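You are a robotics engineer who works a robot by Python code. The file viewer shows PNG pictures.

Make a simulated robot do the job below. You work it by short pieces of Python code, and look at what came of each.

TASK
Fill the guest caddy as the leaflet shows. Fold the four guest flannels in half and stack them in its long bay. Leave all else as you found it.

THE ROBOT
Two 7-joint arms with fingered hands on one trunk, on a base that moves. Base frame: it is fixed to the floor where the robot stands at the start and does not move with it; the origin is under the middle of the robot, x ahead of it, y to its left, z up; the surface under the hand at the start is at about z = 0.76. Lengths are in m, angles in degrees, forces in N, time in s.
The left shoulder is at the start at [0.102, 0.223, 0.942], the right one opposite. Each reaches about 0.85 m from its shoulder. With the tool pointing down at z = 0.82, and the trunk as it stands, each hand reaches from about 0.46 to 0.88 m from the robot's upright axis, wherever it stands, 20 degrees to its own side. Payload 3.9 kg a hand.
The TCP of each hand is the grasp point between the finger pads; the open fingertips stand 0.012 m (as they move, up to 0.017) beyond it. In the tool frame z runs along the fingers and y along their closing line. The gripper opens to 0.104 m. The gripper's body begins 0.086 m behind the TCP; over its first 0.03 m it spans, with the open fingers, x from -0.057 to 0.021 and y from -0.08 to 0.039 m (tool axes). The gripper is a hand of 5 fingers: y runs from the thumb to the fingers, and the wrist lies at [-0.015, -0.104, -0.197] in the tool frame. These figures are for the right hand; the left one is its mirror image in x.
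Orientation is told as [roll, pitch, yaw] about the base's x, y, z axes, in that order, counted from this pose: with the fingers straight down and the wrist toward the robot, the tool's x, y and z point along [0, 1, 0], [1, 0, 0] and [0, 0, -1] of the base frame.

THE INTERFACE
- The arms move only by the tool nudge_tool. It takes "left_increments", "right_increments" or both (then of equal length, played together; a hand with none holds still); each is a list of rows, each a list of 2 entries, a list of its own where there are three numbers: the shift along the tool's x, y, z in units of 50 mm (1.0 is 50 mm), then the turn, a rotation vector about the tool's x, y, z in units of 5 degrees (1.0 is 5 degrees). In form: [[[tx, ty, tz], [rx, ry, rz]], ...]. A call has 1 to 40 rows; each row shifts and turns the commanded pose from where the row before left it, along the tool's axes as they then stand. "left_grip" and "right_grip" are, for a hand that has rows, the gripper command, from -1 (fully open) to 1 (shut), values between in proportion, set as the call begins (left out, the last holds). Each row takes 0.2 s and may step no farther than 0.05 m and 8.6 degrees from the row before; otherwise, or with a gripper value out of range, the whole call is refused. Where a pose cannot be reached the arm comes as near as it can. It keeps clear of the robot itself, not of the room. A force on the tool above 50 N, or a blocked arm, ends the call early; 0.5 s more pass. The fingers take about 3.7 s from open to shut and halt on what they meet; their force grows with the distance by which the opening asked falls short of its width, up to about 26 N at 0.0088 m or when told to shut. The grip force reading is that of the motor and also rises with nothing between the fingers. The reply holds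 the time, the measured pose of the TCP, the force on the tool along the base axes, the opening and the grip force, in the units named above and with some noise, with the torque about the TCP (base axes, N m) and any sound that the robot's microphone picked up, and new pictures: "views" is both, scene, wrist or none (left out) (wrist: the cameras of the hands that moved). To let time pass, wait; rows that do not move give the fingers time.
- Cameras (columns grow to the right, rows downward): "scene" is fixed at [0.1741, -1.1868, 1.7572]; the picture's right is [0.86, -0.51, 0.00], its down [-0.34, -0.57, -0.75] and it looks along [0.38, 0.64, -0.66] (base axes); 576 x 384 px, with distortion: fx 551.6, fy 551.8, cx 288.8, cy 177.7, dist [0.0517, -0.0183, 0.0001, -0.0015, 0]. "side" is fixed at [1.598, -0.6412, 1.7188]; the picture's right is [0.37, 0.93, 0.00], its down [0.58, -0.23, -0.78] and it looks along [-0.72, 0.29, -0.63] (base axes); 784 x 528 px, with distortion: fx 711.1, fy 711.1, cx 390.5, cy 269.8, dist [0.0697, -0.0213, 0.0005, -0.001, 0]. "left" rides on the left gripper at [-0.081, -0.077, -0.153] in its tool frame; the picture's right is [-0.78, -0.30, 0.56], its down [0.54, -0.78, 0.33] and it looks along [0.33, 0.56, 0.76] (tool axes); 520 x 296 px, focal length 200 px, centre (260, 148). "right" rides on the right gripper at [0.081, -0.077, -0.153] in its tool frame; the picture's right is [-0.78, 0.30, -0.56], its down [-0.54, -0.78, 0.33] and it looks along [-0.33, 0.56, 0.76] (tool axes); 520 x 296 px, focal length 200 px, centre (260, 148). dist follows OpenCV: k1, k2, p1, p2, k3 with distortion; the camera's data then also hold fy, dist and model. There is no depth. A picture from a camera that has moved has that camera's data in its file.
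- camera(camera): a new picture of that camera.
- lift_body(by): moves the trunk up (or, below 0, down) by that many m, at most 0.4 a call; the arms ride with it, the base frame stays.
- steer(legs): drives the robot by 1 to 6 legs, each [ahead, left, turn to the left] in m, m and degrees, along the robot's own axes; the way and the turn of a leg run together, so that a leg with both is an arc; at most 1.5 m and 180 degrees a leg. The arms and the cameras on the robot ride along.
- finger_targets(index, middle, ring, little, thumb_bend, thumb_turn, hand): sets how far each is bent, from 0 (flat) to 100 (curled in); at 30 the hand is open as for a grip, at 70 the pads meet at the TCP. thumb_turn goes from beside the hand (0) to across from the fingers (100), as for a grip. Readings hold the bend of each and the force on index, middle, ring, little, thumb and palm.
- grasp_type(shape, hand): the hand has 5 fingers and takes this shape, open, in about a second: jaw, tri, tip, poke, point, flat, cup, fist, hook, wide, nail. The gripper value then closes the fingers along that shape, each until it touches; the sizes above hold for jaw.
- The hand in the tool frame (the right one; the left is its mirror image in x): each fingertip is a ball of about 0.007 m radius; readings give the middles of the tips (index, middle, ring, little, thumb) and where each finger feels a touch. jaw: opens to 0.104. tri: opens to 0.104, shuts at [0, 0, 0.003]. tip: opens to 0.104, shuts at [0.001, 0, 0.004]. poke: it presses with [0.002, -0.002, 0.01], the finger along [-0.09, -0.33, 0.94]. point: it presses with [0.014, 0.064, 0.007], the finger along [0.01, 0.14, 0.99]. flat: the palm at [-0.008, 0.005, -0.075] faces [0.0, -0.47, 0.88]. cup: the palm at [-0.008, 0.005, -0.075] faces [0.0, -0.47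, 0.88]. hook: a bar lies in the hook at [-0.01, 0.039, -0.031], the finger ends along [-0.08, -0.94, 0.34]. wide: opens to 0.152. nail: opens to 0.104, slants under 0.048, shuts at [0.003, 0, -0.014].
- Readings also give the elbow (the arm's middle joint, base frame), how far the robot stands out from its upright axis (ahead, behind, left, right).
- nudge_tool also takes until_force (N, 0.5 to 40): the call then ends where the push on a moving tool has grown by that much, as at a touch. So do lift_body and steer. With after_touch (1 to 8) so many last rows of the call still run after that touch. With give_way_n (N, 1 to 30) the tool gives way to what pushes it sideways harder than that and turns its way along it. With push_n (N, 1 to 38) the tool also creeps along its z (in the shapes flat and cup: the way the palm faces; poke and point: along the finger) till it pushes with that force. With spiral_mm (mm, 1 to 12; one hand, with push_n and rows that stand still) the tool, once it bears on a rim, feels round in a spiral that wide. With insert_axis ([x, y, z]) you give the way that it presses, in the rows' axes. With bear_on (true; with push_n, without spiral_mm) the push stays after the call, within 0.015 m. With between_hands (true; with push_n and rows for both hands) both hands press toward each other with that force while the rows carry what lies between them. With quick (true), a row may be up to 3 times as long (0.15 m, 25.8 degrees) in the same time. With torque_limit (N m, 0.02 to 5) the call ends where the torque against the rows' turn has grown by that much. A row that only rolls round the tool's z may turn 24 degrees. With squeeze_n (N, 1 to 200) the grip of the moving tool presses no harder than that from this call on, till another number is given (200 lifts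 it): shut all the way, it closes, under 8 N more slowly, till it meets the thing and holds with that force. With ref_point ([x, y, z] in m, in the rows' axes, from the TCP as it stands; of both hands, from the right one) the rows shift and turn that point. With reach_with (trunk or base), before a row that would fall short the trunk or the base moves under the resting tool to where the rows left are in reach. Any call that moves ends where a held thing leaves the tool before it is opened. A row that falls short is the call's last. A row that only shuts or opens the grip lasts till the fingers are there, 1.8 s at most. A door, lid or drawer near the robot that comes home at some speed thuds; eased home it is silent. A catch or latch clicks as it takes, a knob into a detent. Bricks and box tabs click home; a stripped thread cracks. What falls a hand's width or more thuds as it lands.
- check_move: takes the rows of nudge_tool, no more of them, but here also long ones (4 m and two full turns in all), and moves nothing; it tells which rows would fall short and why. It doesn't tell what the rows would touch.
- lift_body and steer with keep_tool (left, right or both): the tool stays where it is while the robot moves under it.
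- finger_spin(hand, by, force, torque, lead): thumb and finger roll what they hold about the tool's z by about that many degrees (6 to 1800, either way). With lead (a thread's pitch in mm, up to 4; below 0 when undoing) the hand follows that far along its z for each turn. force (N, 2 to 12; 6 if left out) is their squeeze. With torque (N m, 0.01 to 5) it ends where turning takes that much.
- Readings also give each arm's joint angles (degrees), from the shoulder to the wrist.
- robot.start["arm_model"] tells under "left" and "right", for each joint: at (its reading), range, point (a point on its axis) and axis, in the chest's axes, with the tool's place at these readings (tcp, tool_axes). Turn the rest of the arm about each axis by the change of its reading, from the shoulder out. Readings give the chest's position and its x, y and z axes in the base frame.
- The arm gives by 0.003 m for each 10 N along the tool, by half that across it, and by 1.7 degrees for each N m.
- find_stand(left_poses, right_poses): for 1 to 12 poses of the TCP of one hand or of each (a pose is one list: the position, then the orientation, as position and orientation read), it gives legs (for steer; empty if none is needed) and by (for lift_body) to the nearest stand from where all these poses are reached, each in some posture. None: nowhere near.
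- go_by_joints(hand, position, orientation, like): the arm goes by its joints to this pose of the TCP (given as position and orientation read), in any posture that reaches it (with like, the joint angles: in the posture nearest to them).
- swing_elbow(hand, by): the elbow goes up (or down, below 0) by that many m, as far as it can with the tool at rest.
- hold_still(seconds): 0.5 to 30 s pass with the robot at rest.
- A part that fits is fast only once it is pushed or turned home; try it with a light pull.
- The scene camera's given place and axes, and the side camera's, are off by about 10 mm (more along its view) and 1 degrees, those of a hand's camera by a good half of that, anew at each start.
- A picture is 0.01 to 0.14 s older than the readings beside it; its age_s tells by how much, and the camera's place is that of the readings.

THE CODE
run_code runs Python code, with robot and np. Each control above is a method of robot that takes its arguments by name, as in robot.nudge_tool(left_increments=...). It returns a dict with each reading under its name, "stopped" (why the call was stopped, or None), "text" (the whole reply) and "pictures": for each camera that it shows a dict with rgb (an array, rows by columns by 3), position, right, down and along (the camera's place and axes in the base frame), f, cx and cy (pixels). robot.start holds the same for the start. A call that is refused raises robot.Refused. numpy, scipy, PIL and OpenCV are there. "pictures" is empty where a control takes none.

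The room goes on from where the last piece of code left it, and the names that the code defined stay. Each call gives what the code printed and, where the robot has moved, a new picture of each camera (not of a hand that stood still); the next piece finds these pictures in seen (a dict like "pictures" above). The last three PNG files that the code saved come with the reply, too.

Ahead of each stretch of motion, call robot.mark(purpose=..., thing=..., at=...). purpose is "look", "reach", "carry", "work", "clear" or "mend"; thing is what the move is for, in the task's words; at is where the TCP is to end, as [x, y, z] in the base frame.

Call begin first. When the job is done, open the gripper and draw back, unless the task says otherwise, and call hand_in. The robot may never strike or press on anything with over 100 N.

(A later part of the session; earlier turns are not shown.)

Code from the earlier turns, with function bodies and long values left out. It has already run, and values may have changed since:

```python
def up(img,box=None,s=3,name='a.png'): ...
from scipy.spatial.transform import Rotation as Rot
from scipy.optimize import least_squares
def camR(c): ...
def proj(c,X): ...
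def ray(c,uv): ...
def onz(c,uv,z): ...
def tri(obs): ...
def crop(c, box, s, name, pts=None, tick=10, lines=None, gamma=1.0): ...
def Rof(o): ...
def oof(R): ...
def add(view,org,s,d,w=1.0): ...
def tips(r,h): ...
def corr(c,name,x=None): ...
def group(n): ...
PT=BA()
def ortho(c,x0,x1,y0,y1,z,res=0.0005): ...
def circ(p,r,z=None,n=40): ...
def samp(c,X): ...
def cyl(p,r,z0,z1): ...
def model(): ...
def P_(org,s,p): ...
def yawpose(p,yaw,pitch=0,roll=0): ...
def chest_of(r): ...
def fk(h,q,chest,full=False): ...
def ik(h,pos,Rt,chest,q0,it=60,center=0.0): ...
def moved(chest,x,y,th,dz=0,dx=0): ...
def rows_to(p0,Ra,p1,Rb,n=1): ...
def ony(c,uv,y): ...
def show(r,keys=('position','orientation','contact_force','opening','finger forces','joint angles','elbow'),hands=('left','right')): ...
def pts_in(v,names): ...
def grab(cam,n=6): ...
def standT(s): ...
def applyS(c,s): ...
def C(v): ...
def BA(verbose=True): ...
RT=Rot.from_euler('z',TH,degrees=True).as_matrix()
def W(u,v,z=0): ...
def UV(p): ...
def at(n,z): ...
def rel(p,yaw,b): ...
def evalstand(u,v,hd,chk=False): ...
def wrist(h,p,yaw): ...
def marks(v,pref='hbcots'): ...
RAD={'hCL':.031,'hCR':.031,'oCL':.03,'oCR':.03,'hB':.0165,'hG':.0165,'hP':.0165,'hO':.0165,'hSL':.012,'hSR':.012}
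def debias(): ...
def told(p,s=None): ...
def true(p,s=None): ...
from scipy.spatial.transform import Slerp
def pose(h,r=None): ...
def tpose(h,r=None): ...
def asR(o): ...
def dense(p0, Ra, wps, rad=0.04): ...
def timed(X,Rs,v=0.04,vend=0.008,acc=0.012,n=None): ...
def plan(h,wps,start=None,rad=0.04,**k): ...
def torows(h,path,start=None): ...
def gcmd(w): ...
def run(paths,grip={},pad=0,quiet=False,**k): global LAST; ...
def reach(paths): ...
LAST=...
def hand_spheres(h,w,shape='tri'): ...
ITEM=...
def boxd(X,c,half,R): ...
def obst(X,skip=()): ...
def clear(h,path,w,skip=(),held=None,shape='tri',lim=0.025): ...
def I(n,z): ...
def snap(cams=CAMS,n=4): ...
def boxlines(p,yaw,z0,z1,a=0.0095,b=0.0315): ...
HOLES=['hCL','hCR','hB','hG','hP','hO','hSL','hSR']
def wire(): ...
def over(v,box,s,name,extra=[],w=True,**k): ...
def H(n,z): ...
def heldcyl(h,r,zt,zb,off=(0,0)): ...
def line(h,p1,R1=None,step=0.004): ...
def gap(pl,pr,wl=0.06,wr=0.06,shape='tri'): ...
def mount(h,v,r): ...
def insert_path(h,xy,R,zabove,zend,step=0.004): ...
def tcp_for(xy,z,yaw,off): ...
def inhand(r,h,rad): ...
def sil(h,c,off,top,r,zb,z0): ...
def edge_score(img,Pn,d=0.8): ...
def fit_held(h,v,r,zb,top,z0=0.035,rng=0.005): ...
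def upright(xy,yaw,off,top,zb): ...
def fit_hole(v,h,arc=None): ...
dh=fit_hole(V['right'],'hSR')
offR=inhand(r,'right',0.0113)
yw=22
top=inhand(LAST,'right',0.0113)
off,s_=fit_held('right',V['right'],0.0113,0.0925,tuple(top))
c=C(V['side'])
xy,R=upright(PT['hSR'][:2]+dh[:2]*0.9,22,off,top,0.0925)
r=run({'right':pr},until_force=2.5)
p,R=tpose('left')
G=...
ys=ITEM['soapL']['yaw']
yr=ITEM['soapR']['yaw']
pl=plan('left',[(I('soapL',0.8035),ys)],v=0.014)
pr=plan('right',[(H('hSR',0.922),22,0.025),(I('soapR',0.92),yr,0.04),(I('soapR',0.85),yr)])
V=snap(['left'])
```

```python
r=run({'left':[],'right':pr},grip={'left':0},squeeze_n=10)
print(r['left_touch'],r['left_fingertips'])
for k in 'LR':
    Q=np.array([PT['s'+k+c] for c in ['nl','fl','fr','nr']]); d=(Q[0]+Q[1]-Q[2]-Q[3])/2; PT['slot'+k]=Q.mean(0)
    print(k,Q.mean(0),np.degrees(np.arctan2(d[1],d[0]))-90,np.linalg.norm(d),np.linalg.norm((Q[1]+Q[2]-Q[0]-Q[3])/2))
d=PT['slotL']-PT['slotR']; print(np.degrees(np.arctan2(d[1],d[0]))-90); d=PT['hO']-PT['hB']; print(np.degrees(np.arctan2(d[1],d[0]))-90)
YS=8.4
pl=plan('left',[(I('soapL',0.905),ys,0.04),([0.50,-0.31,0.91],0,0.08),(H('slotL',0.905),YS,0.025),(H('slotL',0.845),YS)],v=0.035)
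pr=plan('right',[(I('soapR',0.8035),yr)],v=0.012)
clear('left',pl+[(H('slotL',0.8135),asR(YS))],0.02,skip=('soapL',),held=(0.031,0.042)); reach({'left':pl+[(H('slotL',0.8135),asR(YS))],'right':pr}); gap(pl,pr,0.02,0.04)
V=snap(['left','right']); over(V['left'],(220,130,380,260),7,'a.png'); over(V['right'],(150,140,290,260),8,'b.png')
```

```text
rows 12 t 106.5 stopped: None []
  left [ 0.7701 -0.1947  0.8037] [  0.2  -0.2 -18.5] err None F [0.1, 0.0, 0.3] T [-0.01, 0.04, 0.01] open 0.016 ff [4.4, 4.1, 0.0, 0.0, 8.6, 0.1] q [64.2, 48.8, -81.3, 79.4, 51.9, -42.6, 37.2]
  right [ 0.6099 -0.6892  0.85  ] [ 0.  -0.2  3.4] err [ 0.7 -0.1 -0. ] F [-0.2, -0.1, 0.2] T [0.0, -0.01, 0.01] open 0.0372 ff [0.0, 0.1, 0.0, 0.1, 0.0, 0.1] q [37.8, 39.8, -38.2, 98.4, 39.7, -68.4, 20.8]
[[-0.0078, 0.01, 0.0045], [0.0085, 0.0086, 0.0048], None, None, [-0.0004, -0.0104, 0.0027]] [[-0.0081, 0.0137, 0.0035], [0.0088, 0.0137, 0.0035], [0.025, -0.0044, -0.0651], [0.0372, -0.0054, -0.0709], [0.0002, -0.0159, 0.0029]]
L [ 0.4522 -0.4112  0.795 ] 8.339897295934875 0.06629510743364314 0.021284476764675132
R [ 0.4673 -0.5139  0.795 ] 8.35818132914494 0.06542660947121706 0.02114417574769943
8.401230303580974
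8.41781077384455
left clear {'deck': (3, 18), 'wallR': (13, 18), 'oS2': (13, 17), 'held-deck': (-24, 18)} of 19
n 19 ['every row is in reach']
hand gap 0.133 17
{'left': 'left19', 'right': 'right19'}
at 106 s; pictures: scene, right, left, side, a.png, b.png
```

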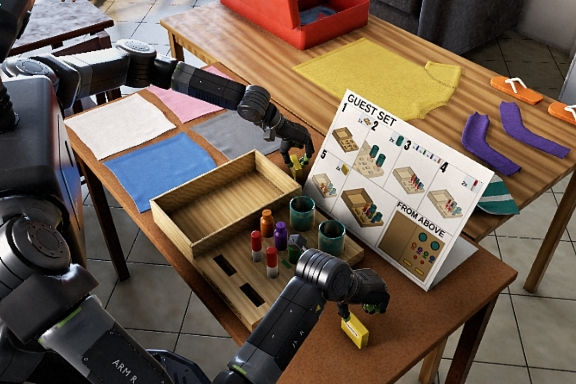

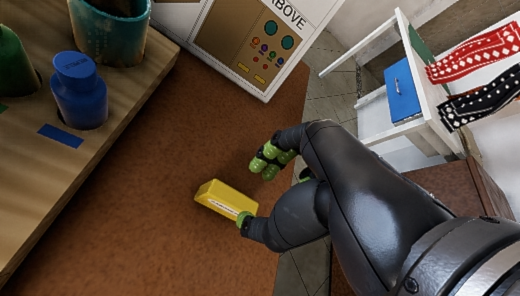

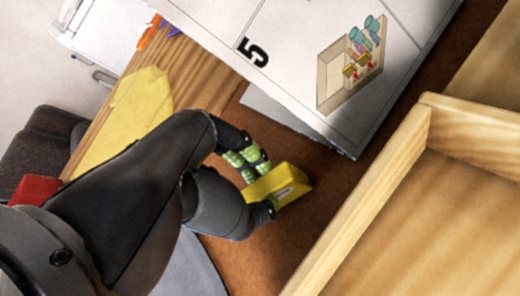

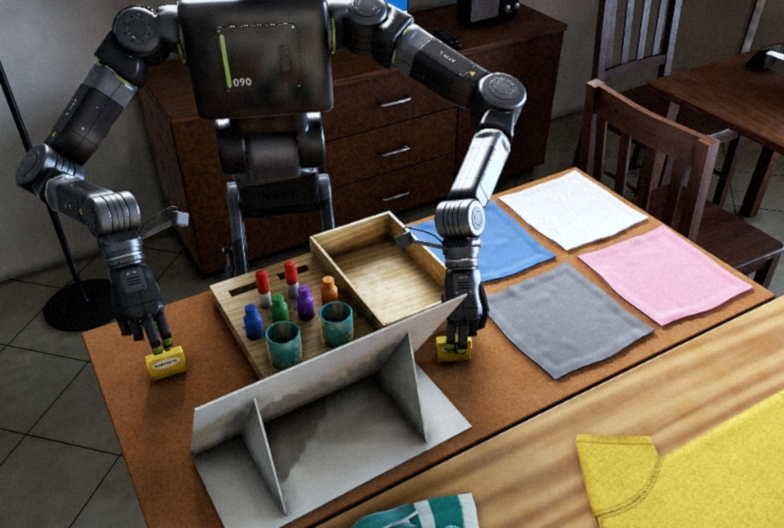

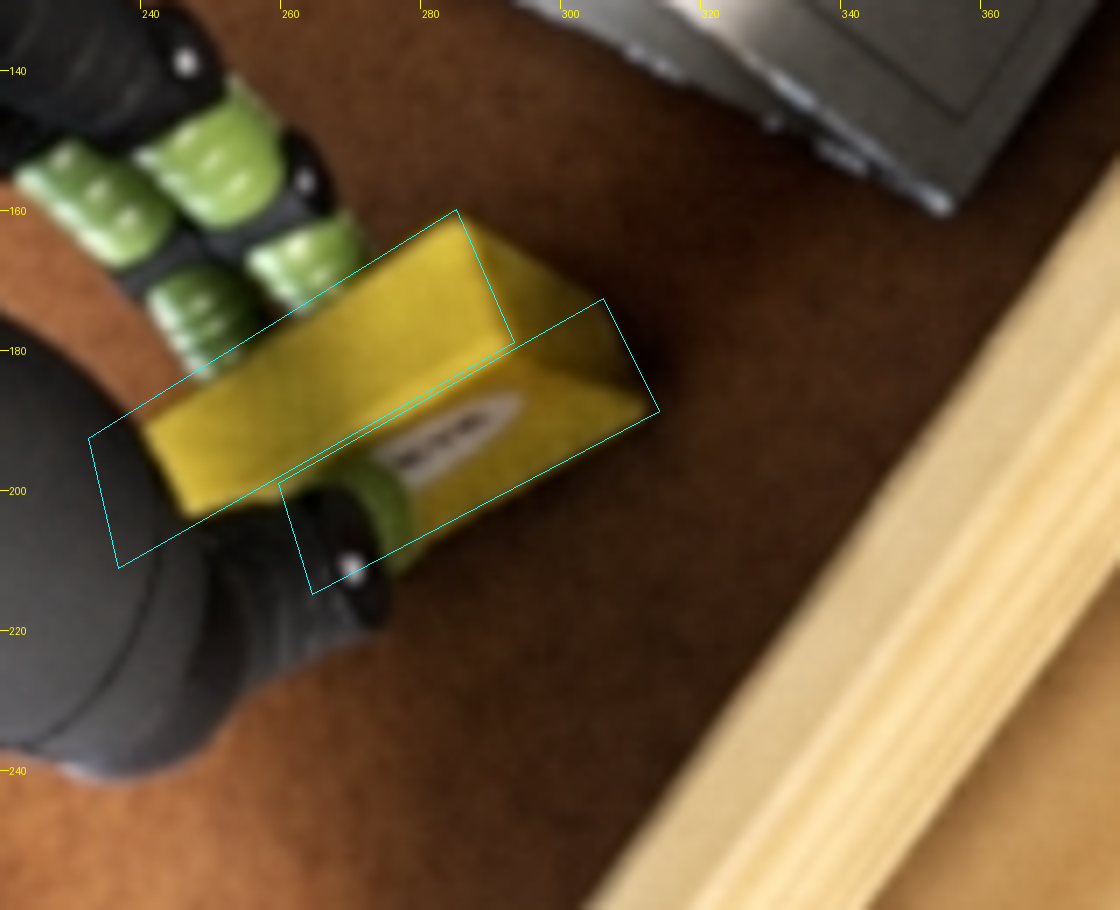

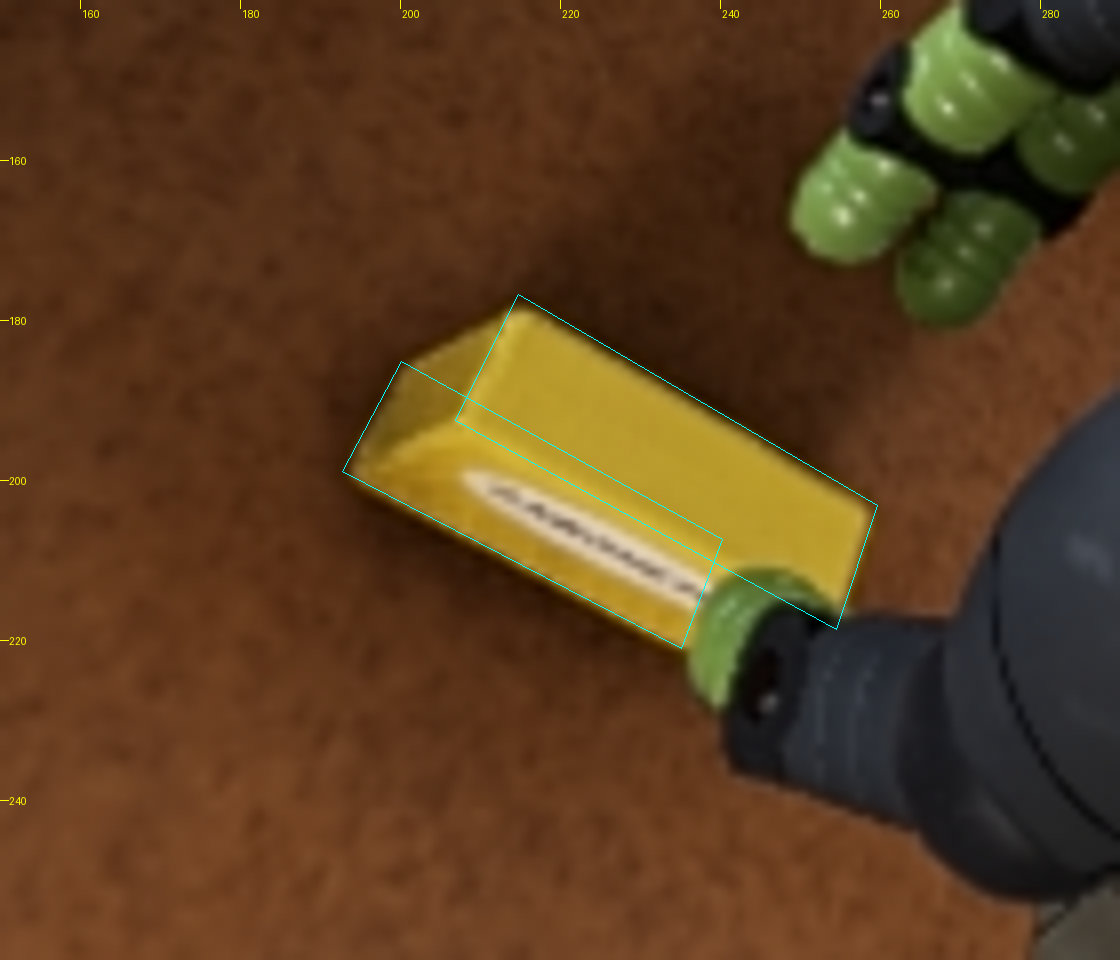

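```python
ITEM['soapR']['p']=ITEM['soapR']['p']+np.array([-0.0006,-0.0002])
pr=plan('right',[(I('soapR',0.8035),yr)],v=0.012)
robot.mark(purpose='carry',thing='soap',at=list(H('slotL',0.8135)))
run({'left':pl,'right':pr})
V=snap(['left','right','scene','side'])
def heldbox(h,off=(0,0),dyaw=0,zt=-0.0053,zb=0.0417,a=0.0315,b=0.0095,top=None):
    p,R=tpose(h); Rz=Rot.from_euler('z',dyaw,degrees=True).as_matrix()[:2,:2]; Q=np.array([[-a,-b],[a,-b],[a,b],[-a,b],[-a,-b]])@Rz.T
    top=off if top is None else top
    return [p+np.c_[Q+np.array(o),np.full(5,z)]@R.T for o,z in ((top,zt),(off,zb))]
E=heldbox('left')
over(V['left'],(220,130,380,260),8,'a.png',E); over(V['scene'],(195,225,265,295),13,'b.png',E); over(V['side'],(260,230,330,300),13,'c.png',E)
```

```text
rows 18 t 111.3 stopped: None []
  left [ 0.4512 -0.4088  0.8463] [0.1 0.  8.2] err [-0.9  2.4  1.3] F [-0.1, 0.2, -0.4] T [-0.05, 0.0, 0.0] open 0.0152 ff [4.3, 4.0, 0.0, 0.0, 8.6, 0.0] q [76.5, 12.2, -108.4, 123.7, 39.6, -107.9, 134.2]
  right [ 0.6083 -0.6887  0.8027] [0.1 0.  2.9] err [-0.3  0.6 -0.8] F [-0.3, 0.0, 0.0] T [0.0, -0.02, 0.01] open 0.0372 ff [0.1, 0.1, 0.1, 0.0, 0.0, 0.0] q [34.1, 38.1, -39.4, 94.2, 36.3, -62.5, 20.5]
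{'left': 'left20', 'right': 'right20', 'scene': 'scene20', 'side': 'side20'}
at 111 s; pictures: scene, right, left, side, a.png, b.png, c.png
```

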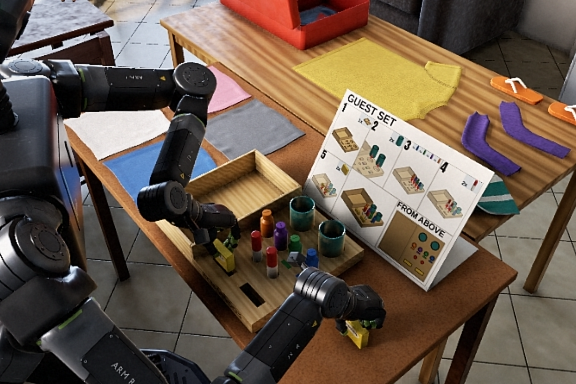

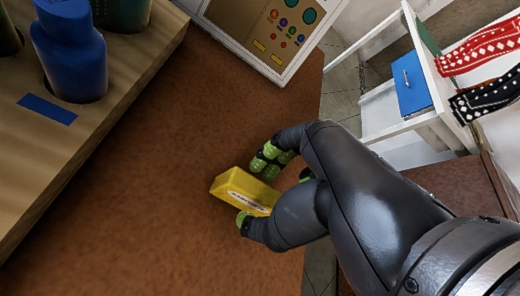

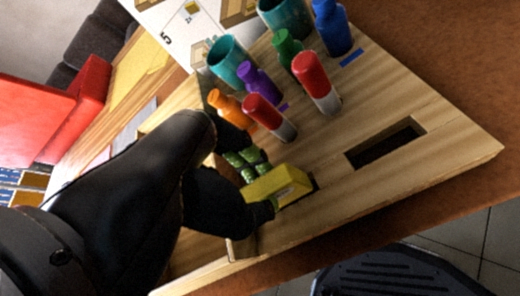

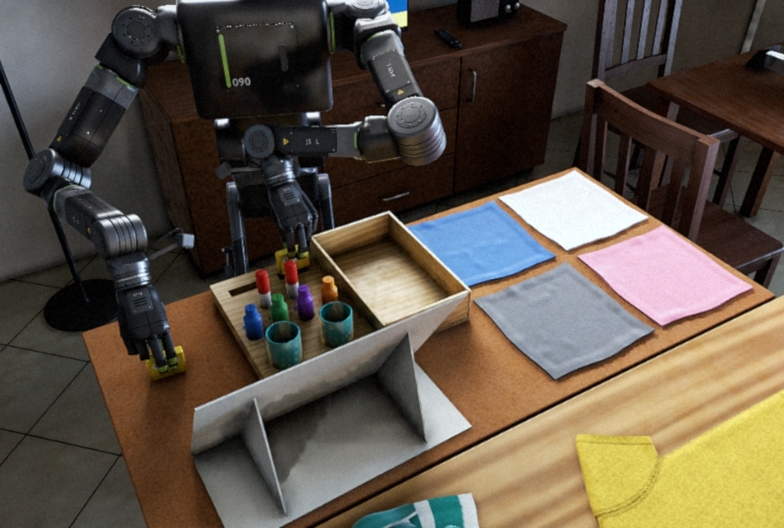

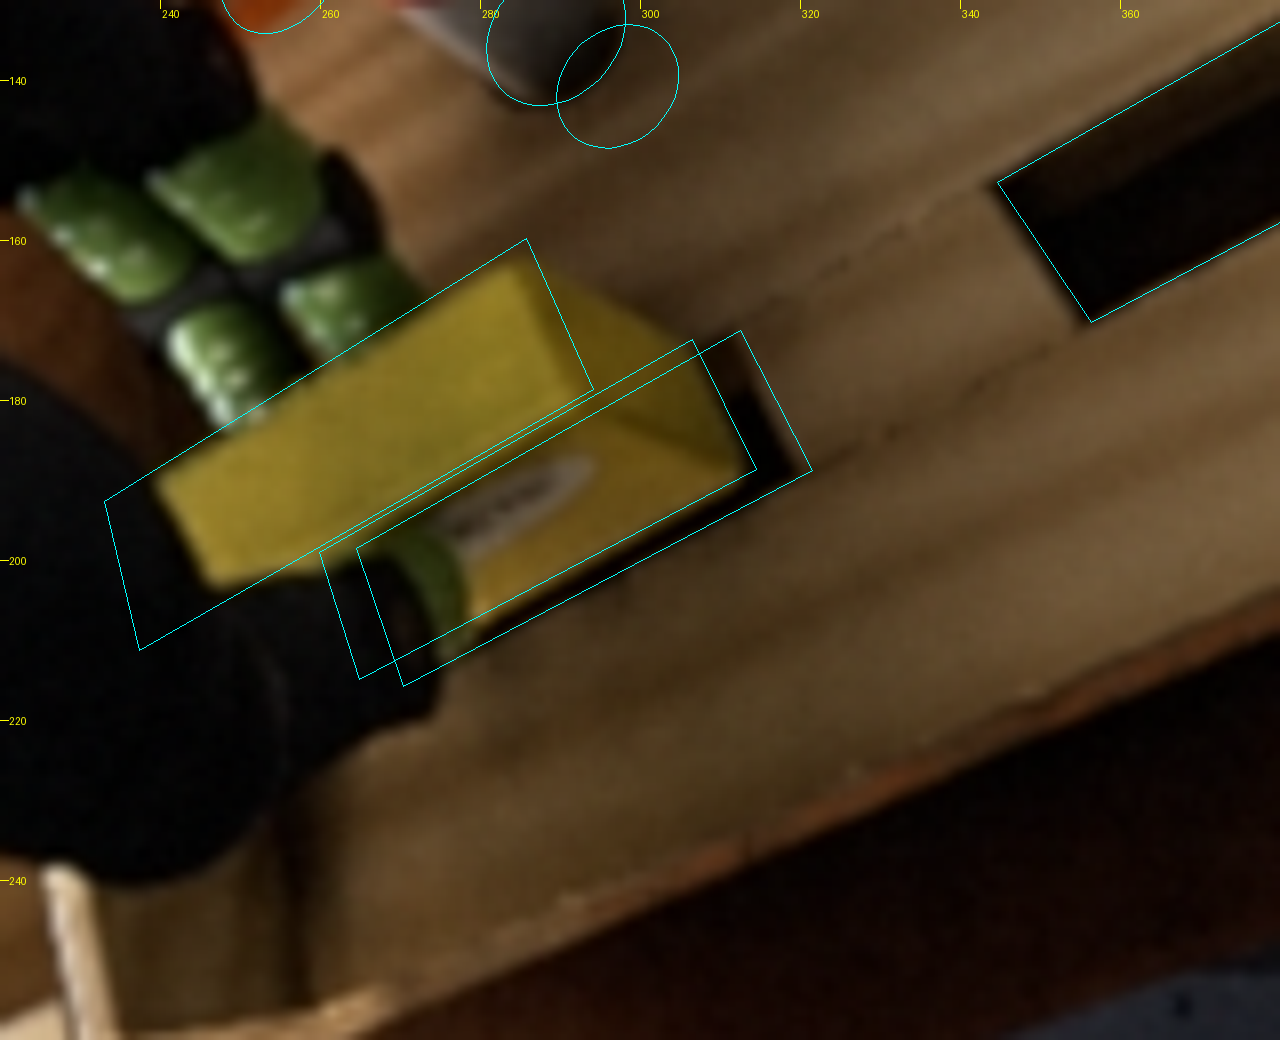

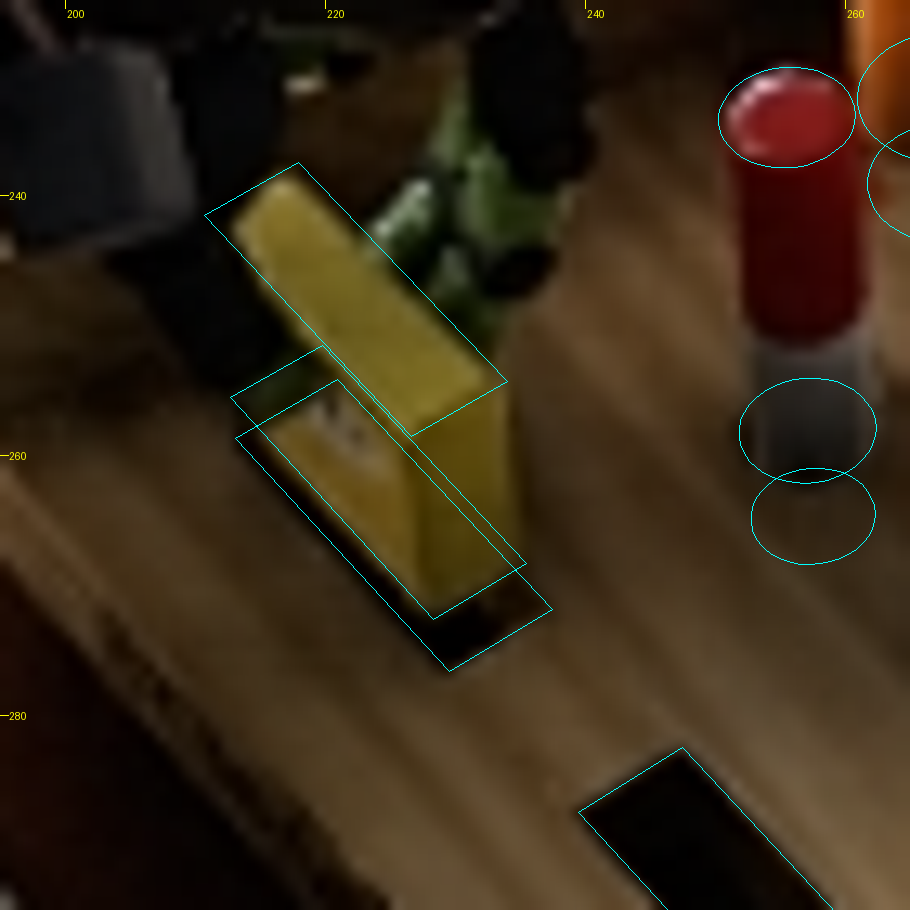

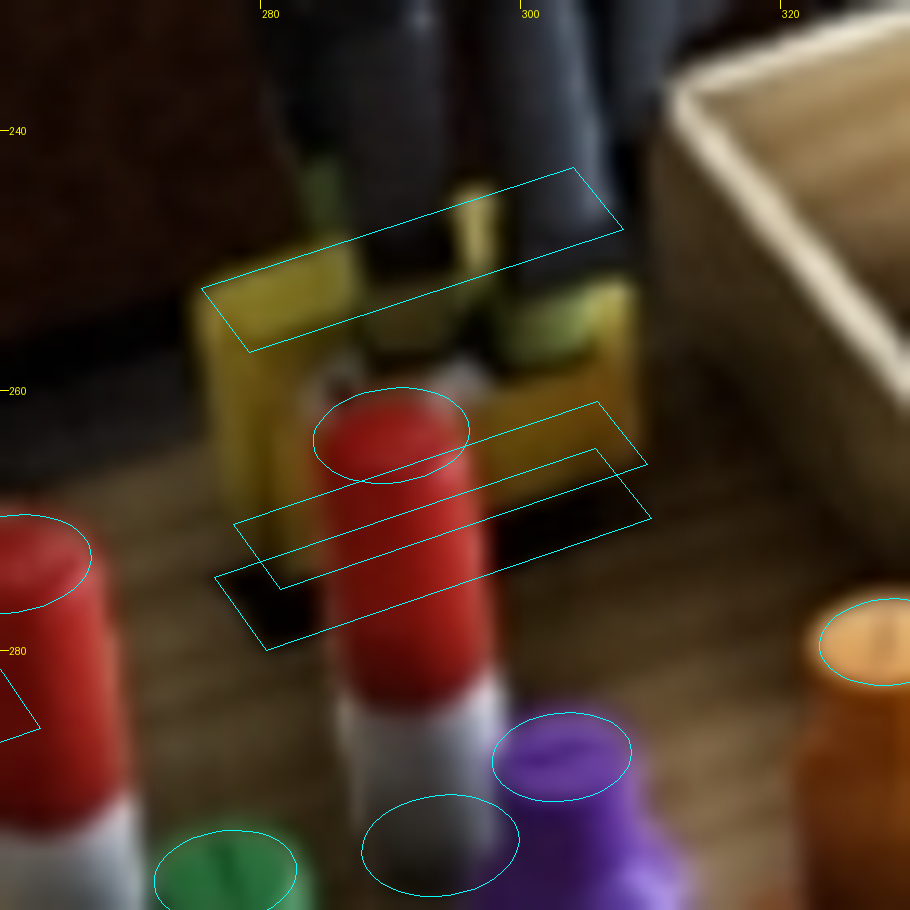

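```python
pl=insert_path('left',tcp_for(PT['slotL'],0,YS,(0.0003,-0.0005)),YS,0.8415,0.806); pl.insert(1,pl[0])
r=run({'left':pl,'right':[]},grip={'right':0},squeeze_n=10,until_force=2.5)
print(r['right_touch'],r['right_fingertips'])
```

```text
rows 12 t 113.1 stopped: stopped in row 7 (left hand): the force on the tool changed by as much as was asked; the commanded pose now lies on the row's line, as far along as the tool got []
  left [ 0.4529 -0.4117  0.8349] [0.1 0.  8.2] err [ 0.2 -0.3 29.4] F [-0.1, 0.3, 0.3] T [-0.02, 0.01, 0.02] open 0.0152 ff [4.6, 4.1, 0.0, 0.0, 8.7, 0.0] q [75.3, 11.9, -109.2, 122.0, 38.0, -106.8, 133.8]
  right [ 0.6085 -0.6886  0.8031] [ 0.2 -0.1  2.9] err None F [-0.3, 0.4, -0.1] T [-0.05, -0.04, -0.03] open 0.0154 ff [4.4, 5.3, 0.0, 0.0, 9.6, 0.1] q [34.2, 38.0, -39.4, 94.2, 36.3, -62.5, 20.5]
[[0.0091, 0.0106, 0.0039], [-0.0094, 0.0106, 0.0036], None, None, [0.0004, -0.0083, 0.0025]] [[0.0099, 0.0165, 0.0041], [-0.0087, 0.0158, 0.0042], [-0.0255, -0.0065, -0.0593], [-0.0363, -0.0078, -0.0656], [-0.0009, -0.0153, 0.003]]
at 113 s; pictures: scene, right, left, side
```

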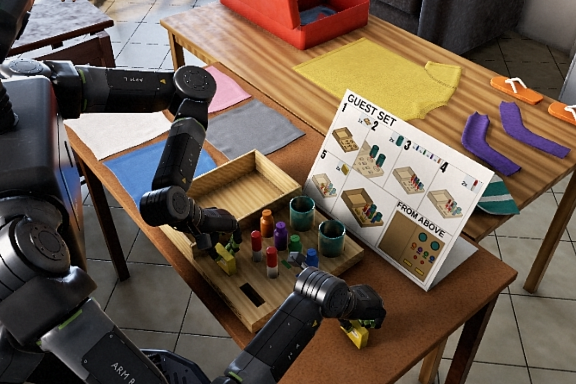

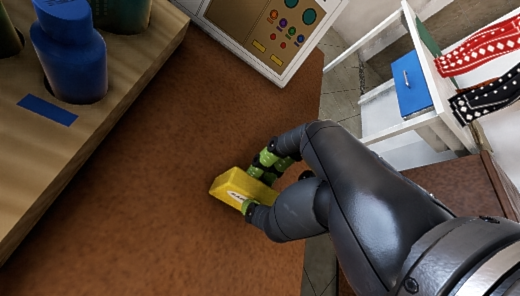

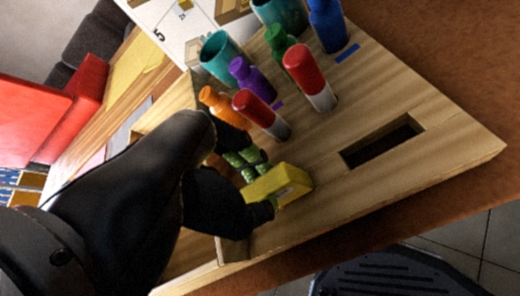

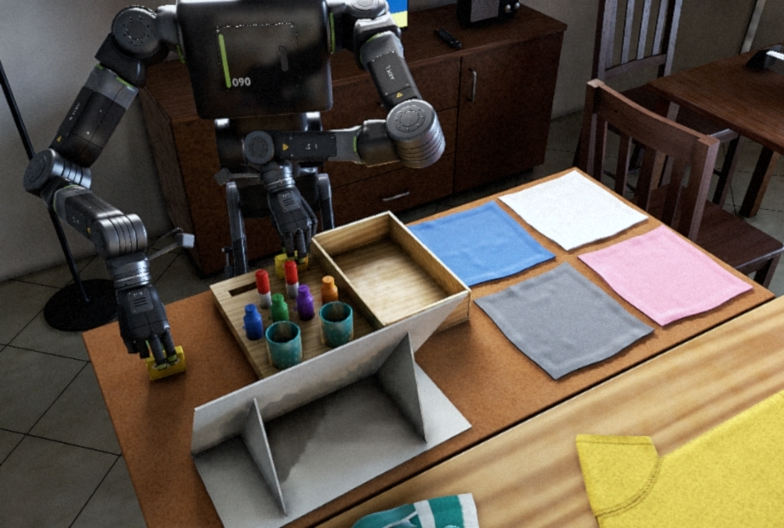

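```python
print(LAST['left_touch'],LAST['left_fingertips'])
V=snap(['left','right','scene','side'],8)
E=heldbox('left')
over(V['left'],(240,140,380,230),10,'a.png',E,gamma=0.7); over(V['scene'],(200,230,260,290),15,'b.png',E,gamma=0.7); crop(C(V['left']),(240,140,380,230),10,'c.png',gamma=0.7)
```

```text
[[-0.0078, 0.0083, 0.004], [0.0099, 0.0095, 0.0047], None, None, [0.0012, -0.011, 0.0029]] [[-0.0081, 0.0137, 0.0035], [0.0088, 0.0137, 0.0035], [0.0247, -0.0039, -0.0658], [0.0372, -0.0054, -0.0709], [0.0011, -0.0158, 0.0037]]
{'left': 'left21', 'right': 'right21', 'scene': 'scene21', 'side': 'side21'}
at 113 s; pictures: a.png, b.png, c.png
```

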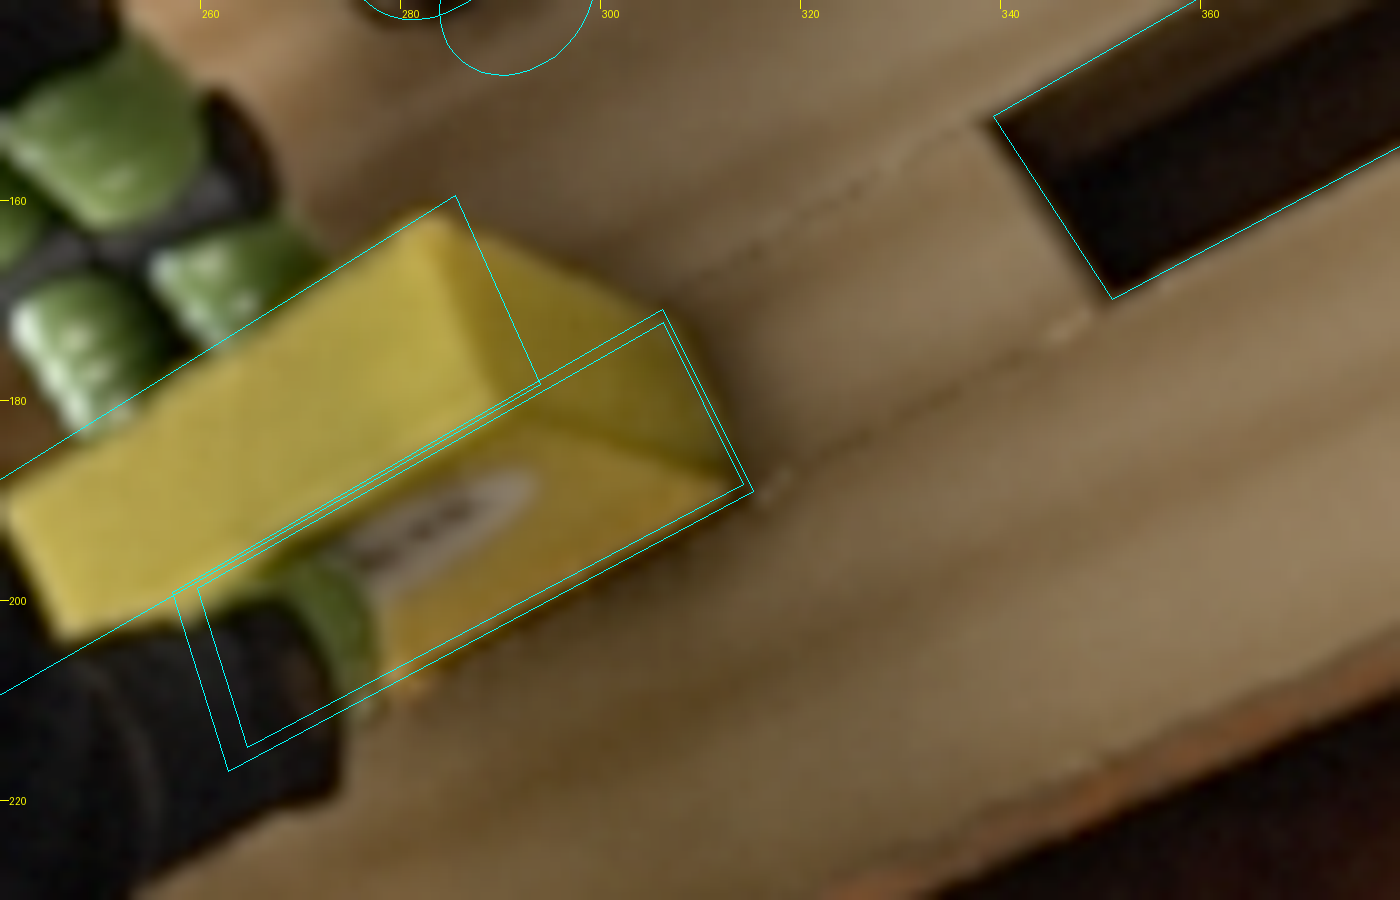

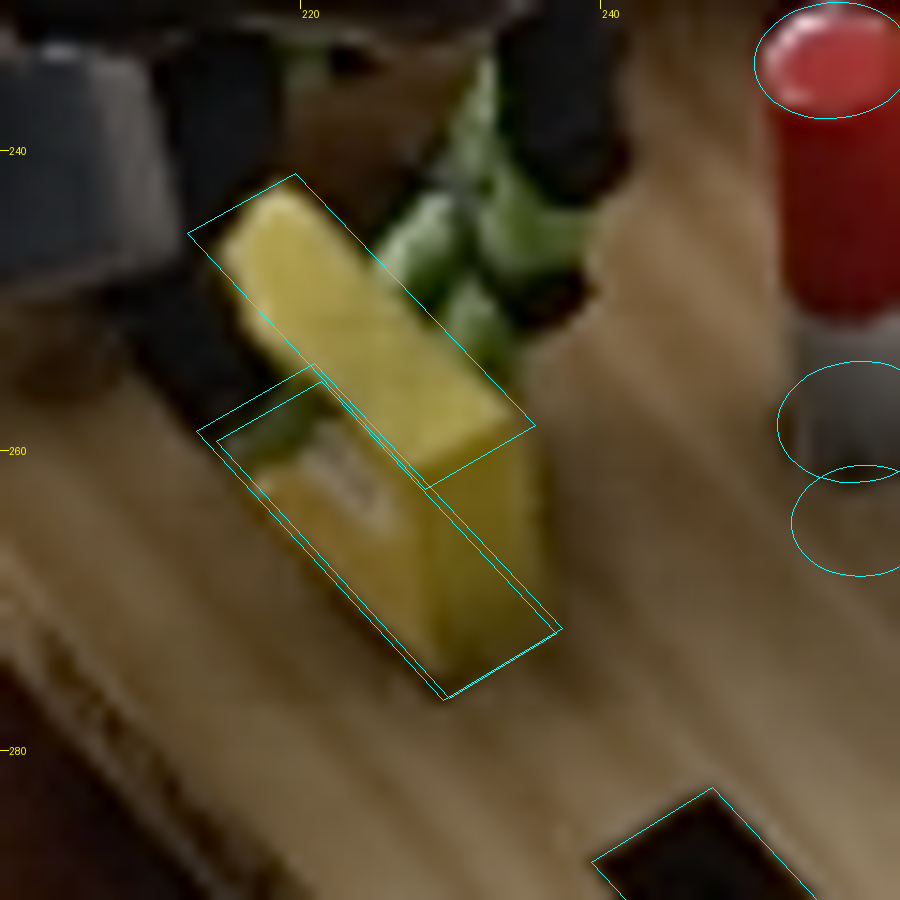

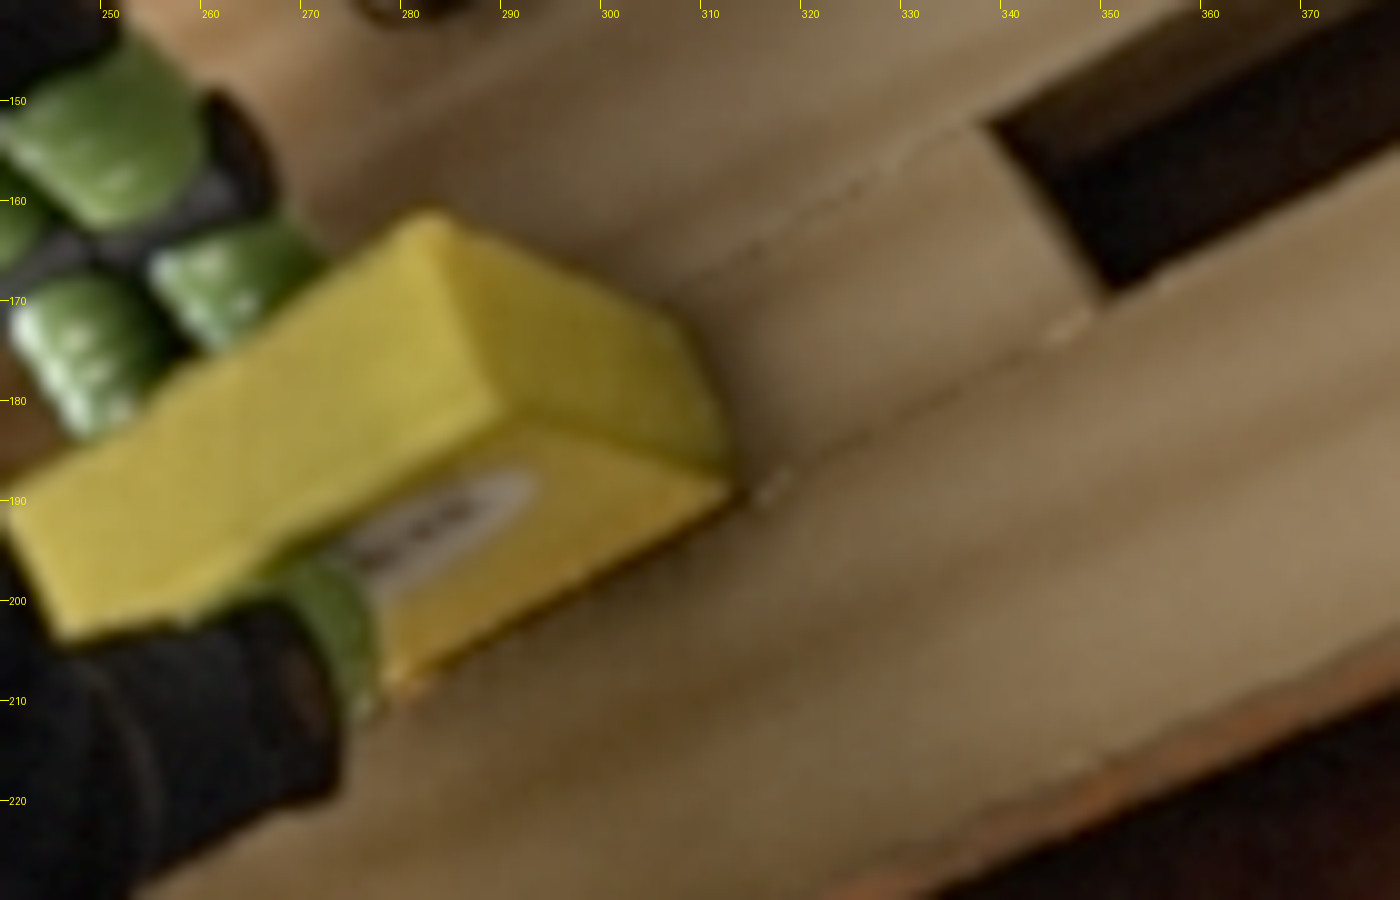

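```python
p,R=tpose('left')
foot=p+R@np.array([-0.001,-0.0008,0.0417])
xy,R2=upright(foot[:2]+(R@np.array([0.0015,0,0]))[:2],YS,(-0.001,-0.0008),(0.0012,-0.0008),0.0417)
print(xy-p[:2],oof(R2))
pl=[(np.r_[(xy+p[:2])/2,p[2]+0.0007],Slerp([0,1],Rot.from_matrix([R,R2]))(0.5).as_matrix()),(np.r_[xy,p[2]+0.0007],R2)]+[(np.r_[xy,z],R2) for z in np.arange(0.833,0.805,-0.0035)]
robot.mark(purpose='mend',thing='soap',at=list(H('slotL',0.8135)))
r=run({'left':pl},until_force=3)
```

```text
[ 0.0001 -0.0006] [3.0186 0.     8.4   ]
rows 10 t 114.7 stopped: stopped in row 5 (left hand): the force on the tool changed by as much as was asked; the commanded pose now lies on the row's line, as far along as the tool got []
  left [ 0.4531 -0.4126  0.8341] [2.8 0.2 8.3] err [ 0.1 -0.3 25.6] F [0.2, 0.5, 0.3] T [-0.04, 0.02, -0.01] open 0.0178 ff [4.9, 3.8, 0.1, 0.0, 8.5, 0.0] q [75.2, 10.5, -108.6, 120.1, 40.1, -108.1, 132.1]
at 115 s; pictures: scene, side
```

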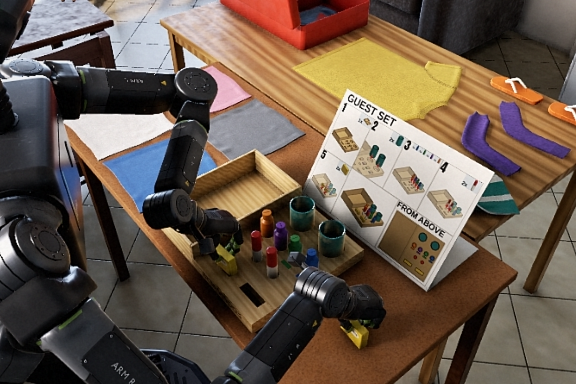

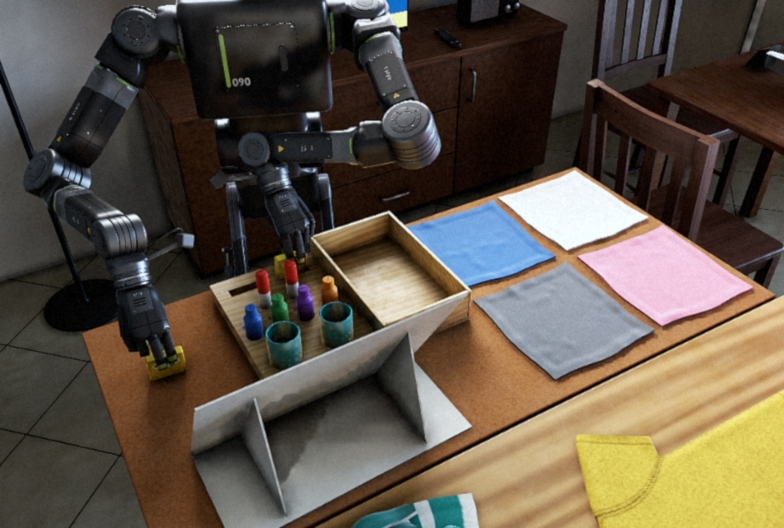

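```python
print(LAST['left_touch'],LAST['left_fingertips'])
V=snap(['left','scene','side'],10)
E=heldbox('left')
over(V['left'],(240,140,380,230),10,'a.png',E,gamma=0.7); over(V['side'],(265,235,325,290),16,'b.png',E,gamma=0.6); crop(C(V['left']),(240,140,380,230),10,'c.png',gamma=0.6)
```

```text
[[-0.008, 0.0091, 0.0023], [0.0089, 0.0088, 0.0032], None, None, [0.0002, -0.0112, 0.0017]] [[-0.0078, 0.0134, 0.003], [0.0088, 0.0137, 0.0035], [0.0247, -0.0039, -0.0658], [0.0372, -0.0054, -0.0709], [-0.0009, -0.0169, 0.0017]]
{'left': 'left22', 'scene': 'scene22', 'side': 'side22'}
at 115 s; pictures: a.png, b.png, c.png
```

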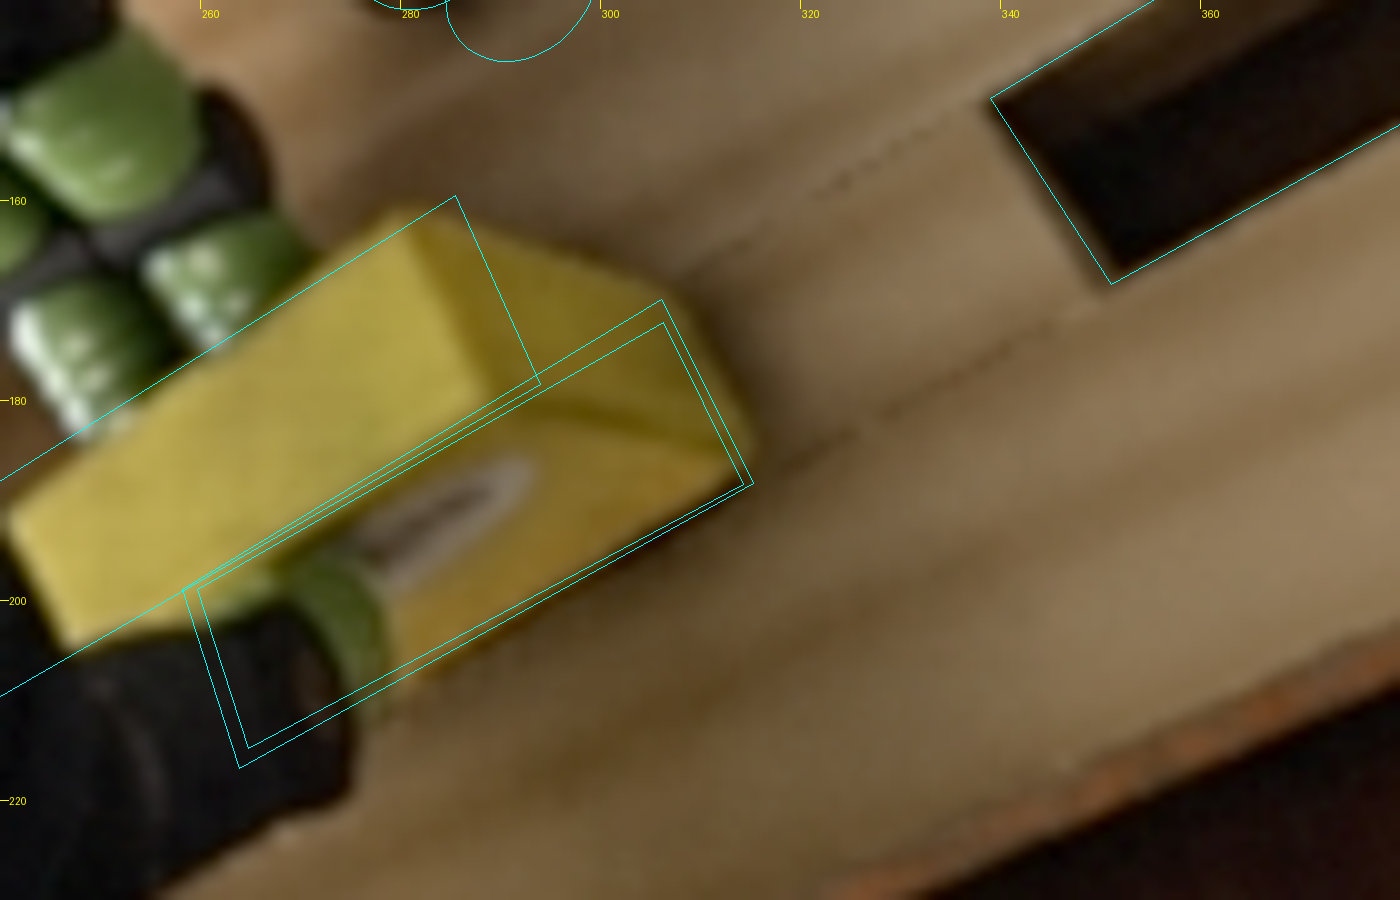

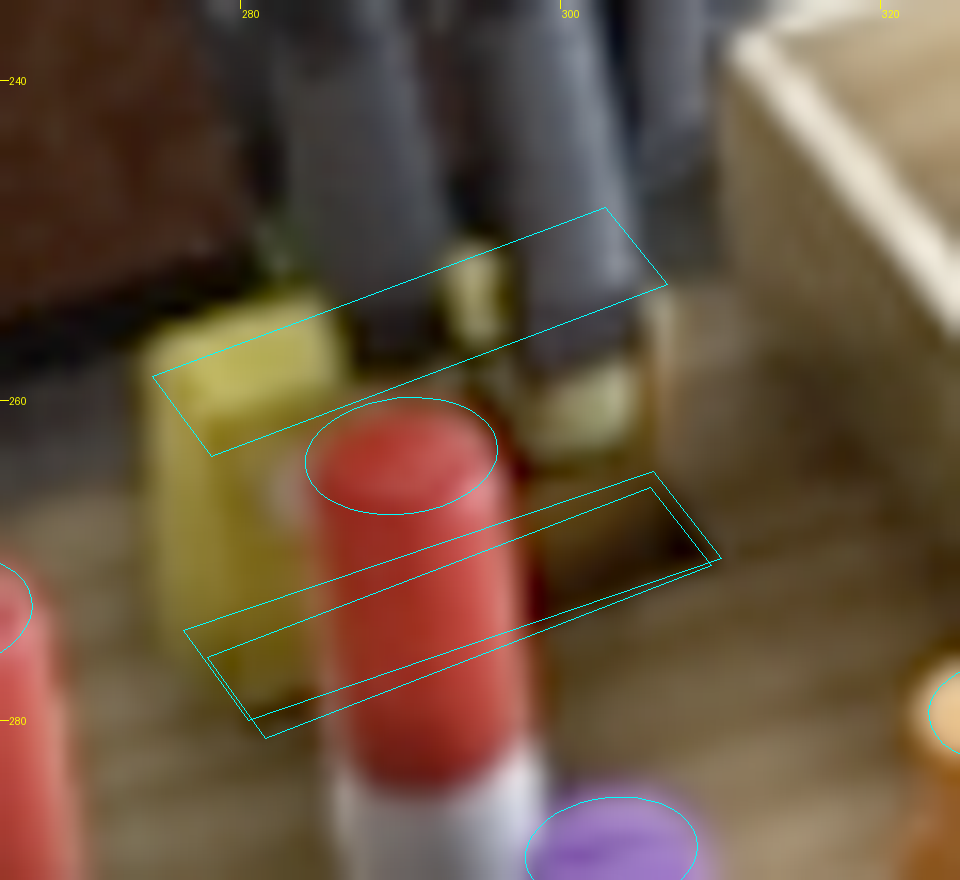

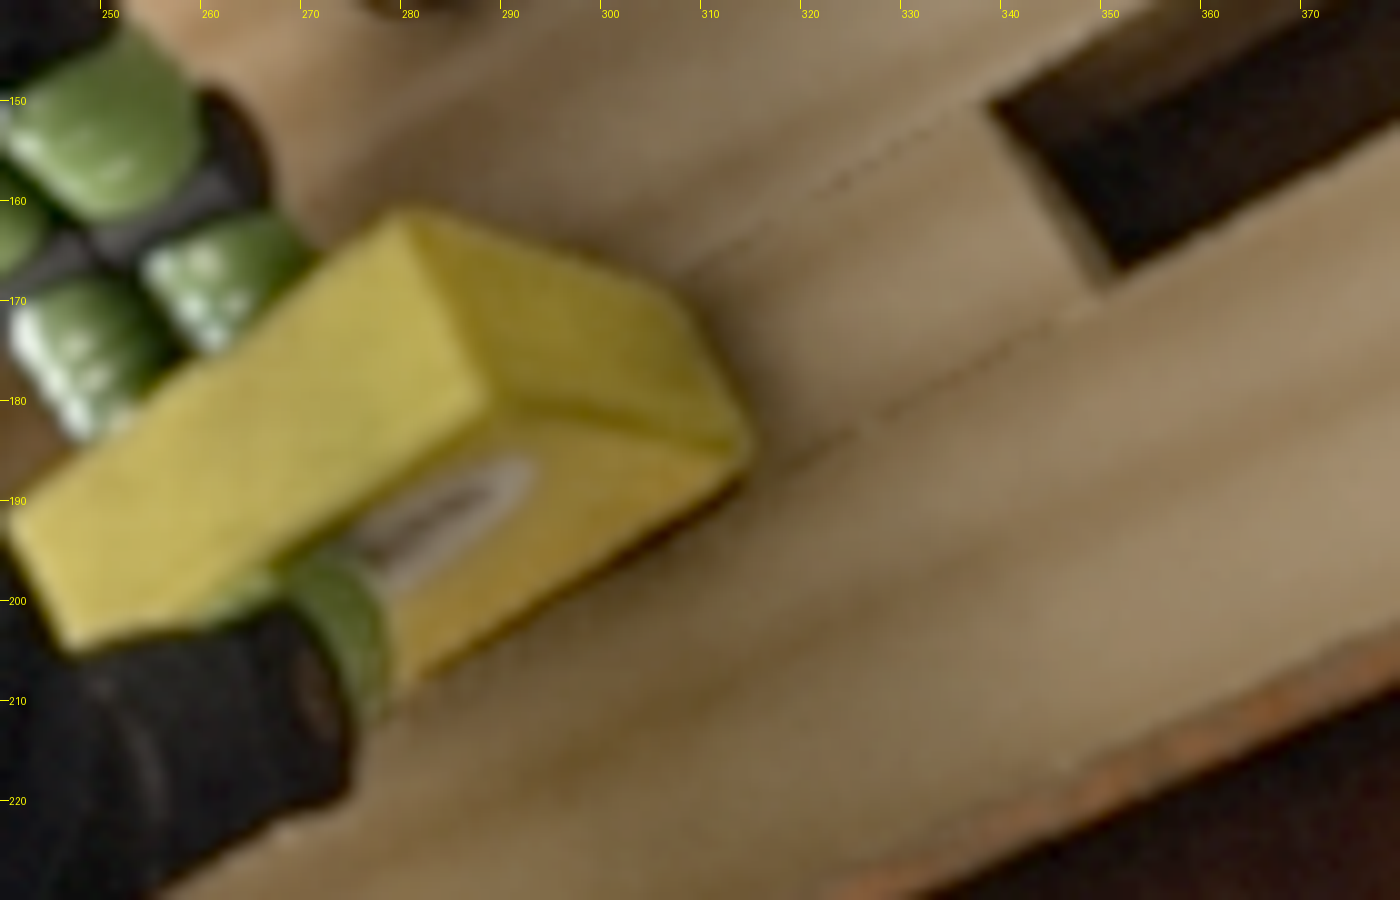

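```python
def camtool(v,h):
    # camera in tool frame (uses current reading)
    c=C(v); p,R=tpose(h); d=dict(c); d['position']=R.T@(c['position']-p)
    for k in ['right','down','along']: d[k]=R.T@c[k]
    return d
ctL=camtool('left22','left')
K=np.array([[-.0315,.0095,-.0053],[-.0315,-.0095,-.0053],[-.0315,-.0095,.0417],[-.0315,.0095,.0417]])
ref=np.array([(286.0,160.0),(293.3,179.3),(312.6,188.9),(306.7,173.1)]); bias=ref-proj(ctL,K); print(bias)
def fitbox(ct,K,obs,bias):
    f=lambda x:np.r_[((proj(ct,Rot.from_rotvec(x[3:]).apply(K)+x[:3])+bias-obs)/0.4).ravel(),x[:3]/np.array([.001,.0007,.001]),x[3:]/np.array([.02,.2,.015])]
    s=least_squares(f,np.zeros(6),x_scale=1e-3); print(np.round(s.x[:3]*1000,1),np.round(np.degrees(s.x[3:]),1),np.round(s.fun[:8]*0.4,1)); return s.x
x=fitbox(ctL,K,np.array([(281.0,160.3),(289.0,180.0),(315.3,185.5),(307.2,169.3)]),bias)
Rs=Rot.from_rotvec(x[3:]).as_matrix(); p,R=tpose('left')
B=np.array([[sx*.0315,sy*.0095,.0417] for sx in(-1,1) for sy in(-1,1)])
Wd=p+(B@Rs.T+x[:3])@R.T; print(np.round((Wd-PT['slotL'])@RT*1000,1), oof(R@Rs))
c=C('left22'); print('slotR corners seen - model', (onz(c,(338.8,150.2),0.795)-PT['sRfl'])@RT*1000,(onz(c,(350.3,169.2),0.795)-PT['sRnl'])@RT*1000)
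```

```text
[[ 0.4194  0.4234]
 [-0.7178  0.8373]
 [-1.7218  0.4472]
 [ 0.3921  0.8111]]
[ 1.2 -0.6 -0.2] [-1.1 -8.2 -0.7] [ 0.2 -0.  -0.2 -0.1 -0.7 -0.1  0.8  0.1]
[[ -8.3 -35.7   0.6]
 [ 10.7 -35.5   0.9]
 [ -9.   27.   -5.3]
 [ 10.   27.2  -5. ]] [-5.3988 -0.9294  9.011 ]
slotR corners seen - model [-0.1252  0.3351 -0.0351] [-0.2024  0.9801 -0.0671]
at 115 s; pictures: none, as the robot has not moved
```

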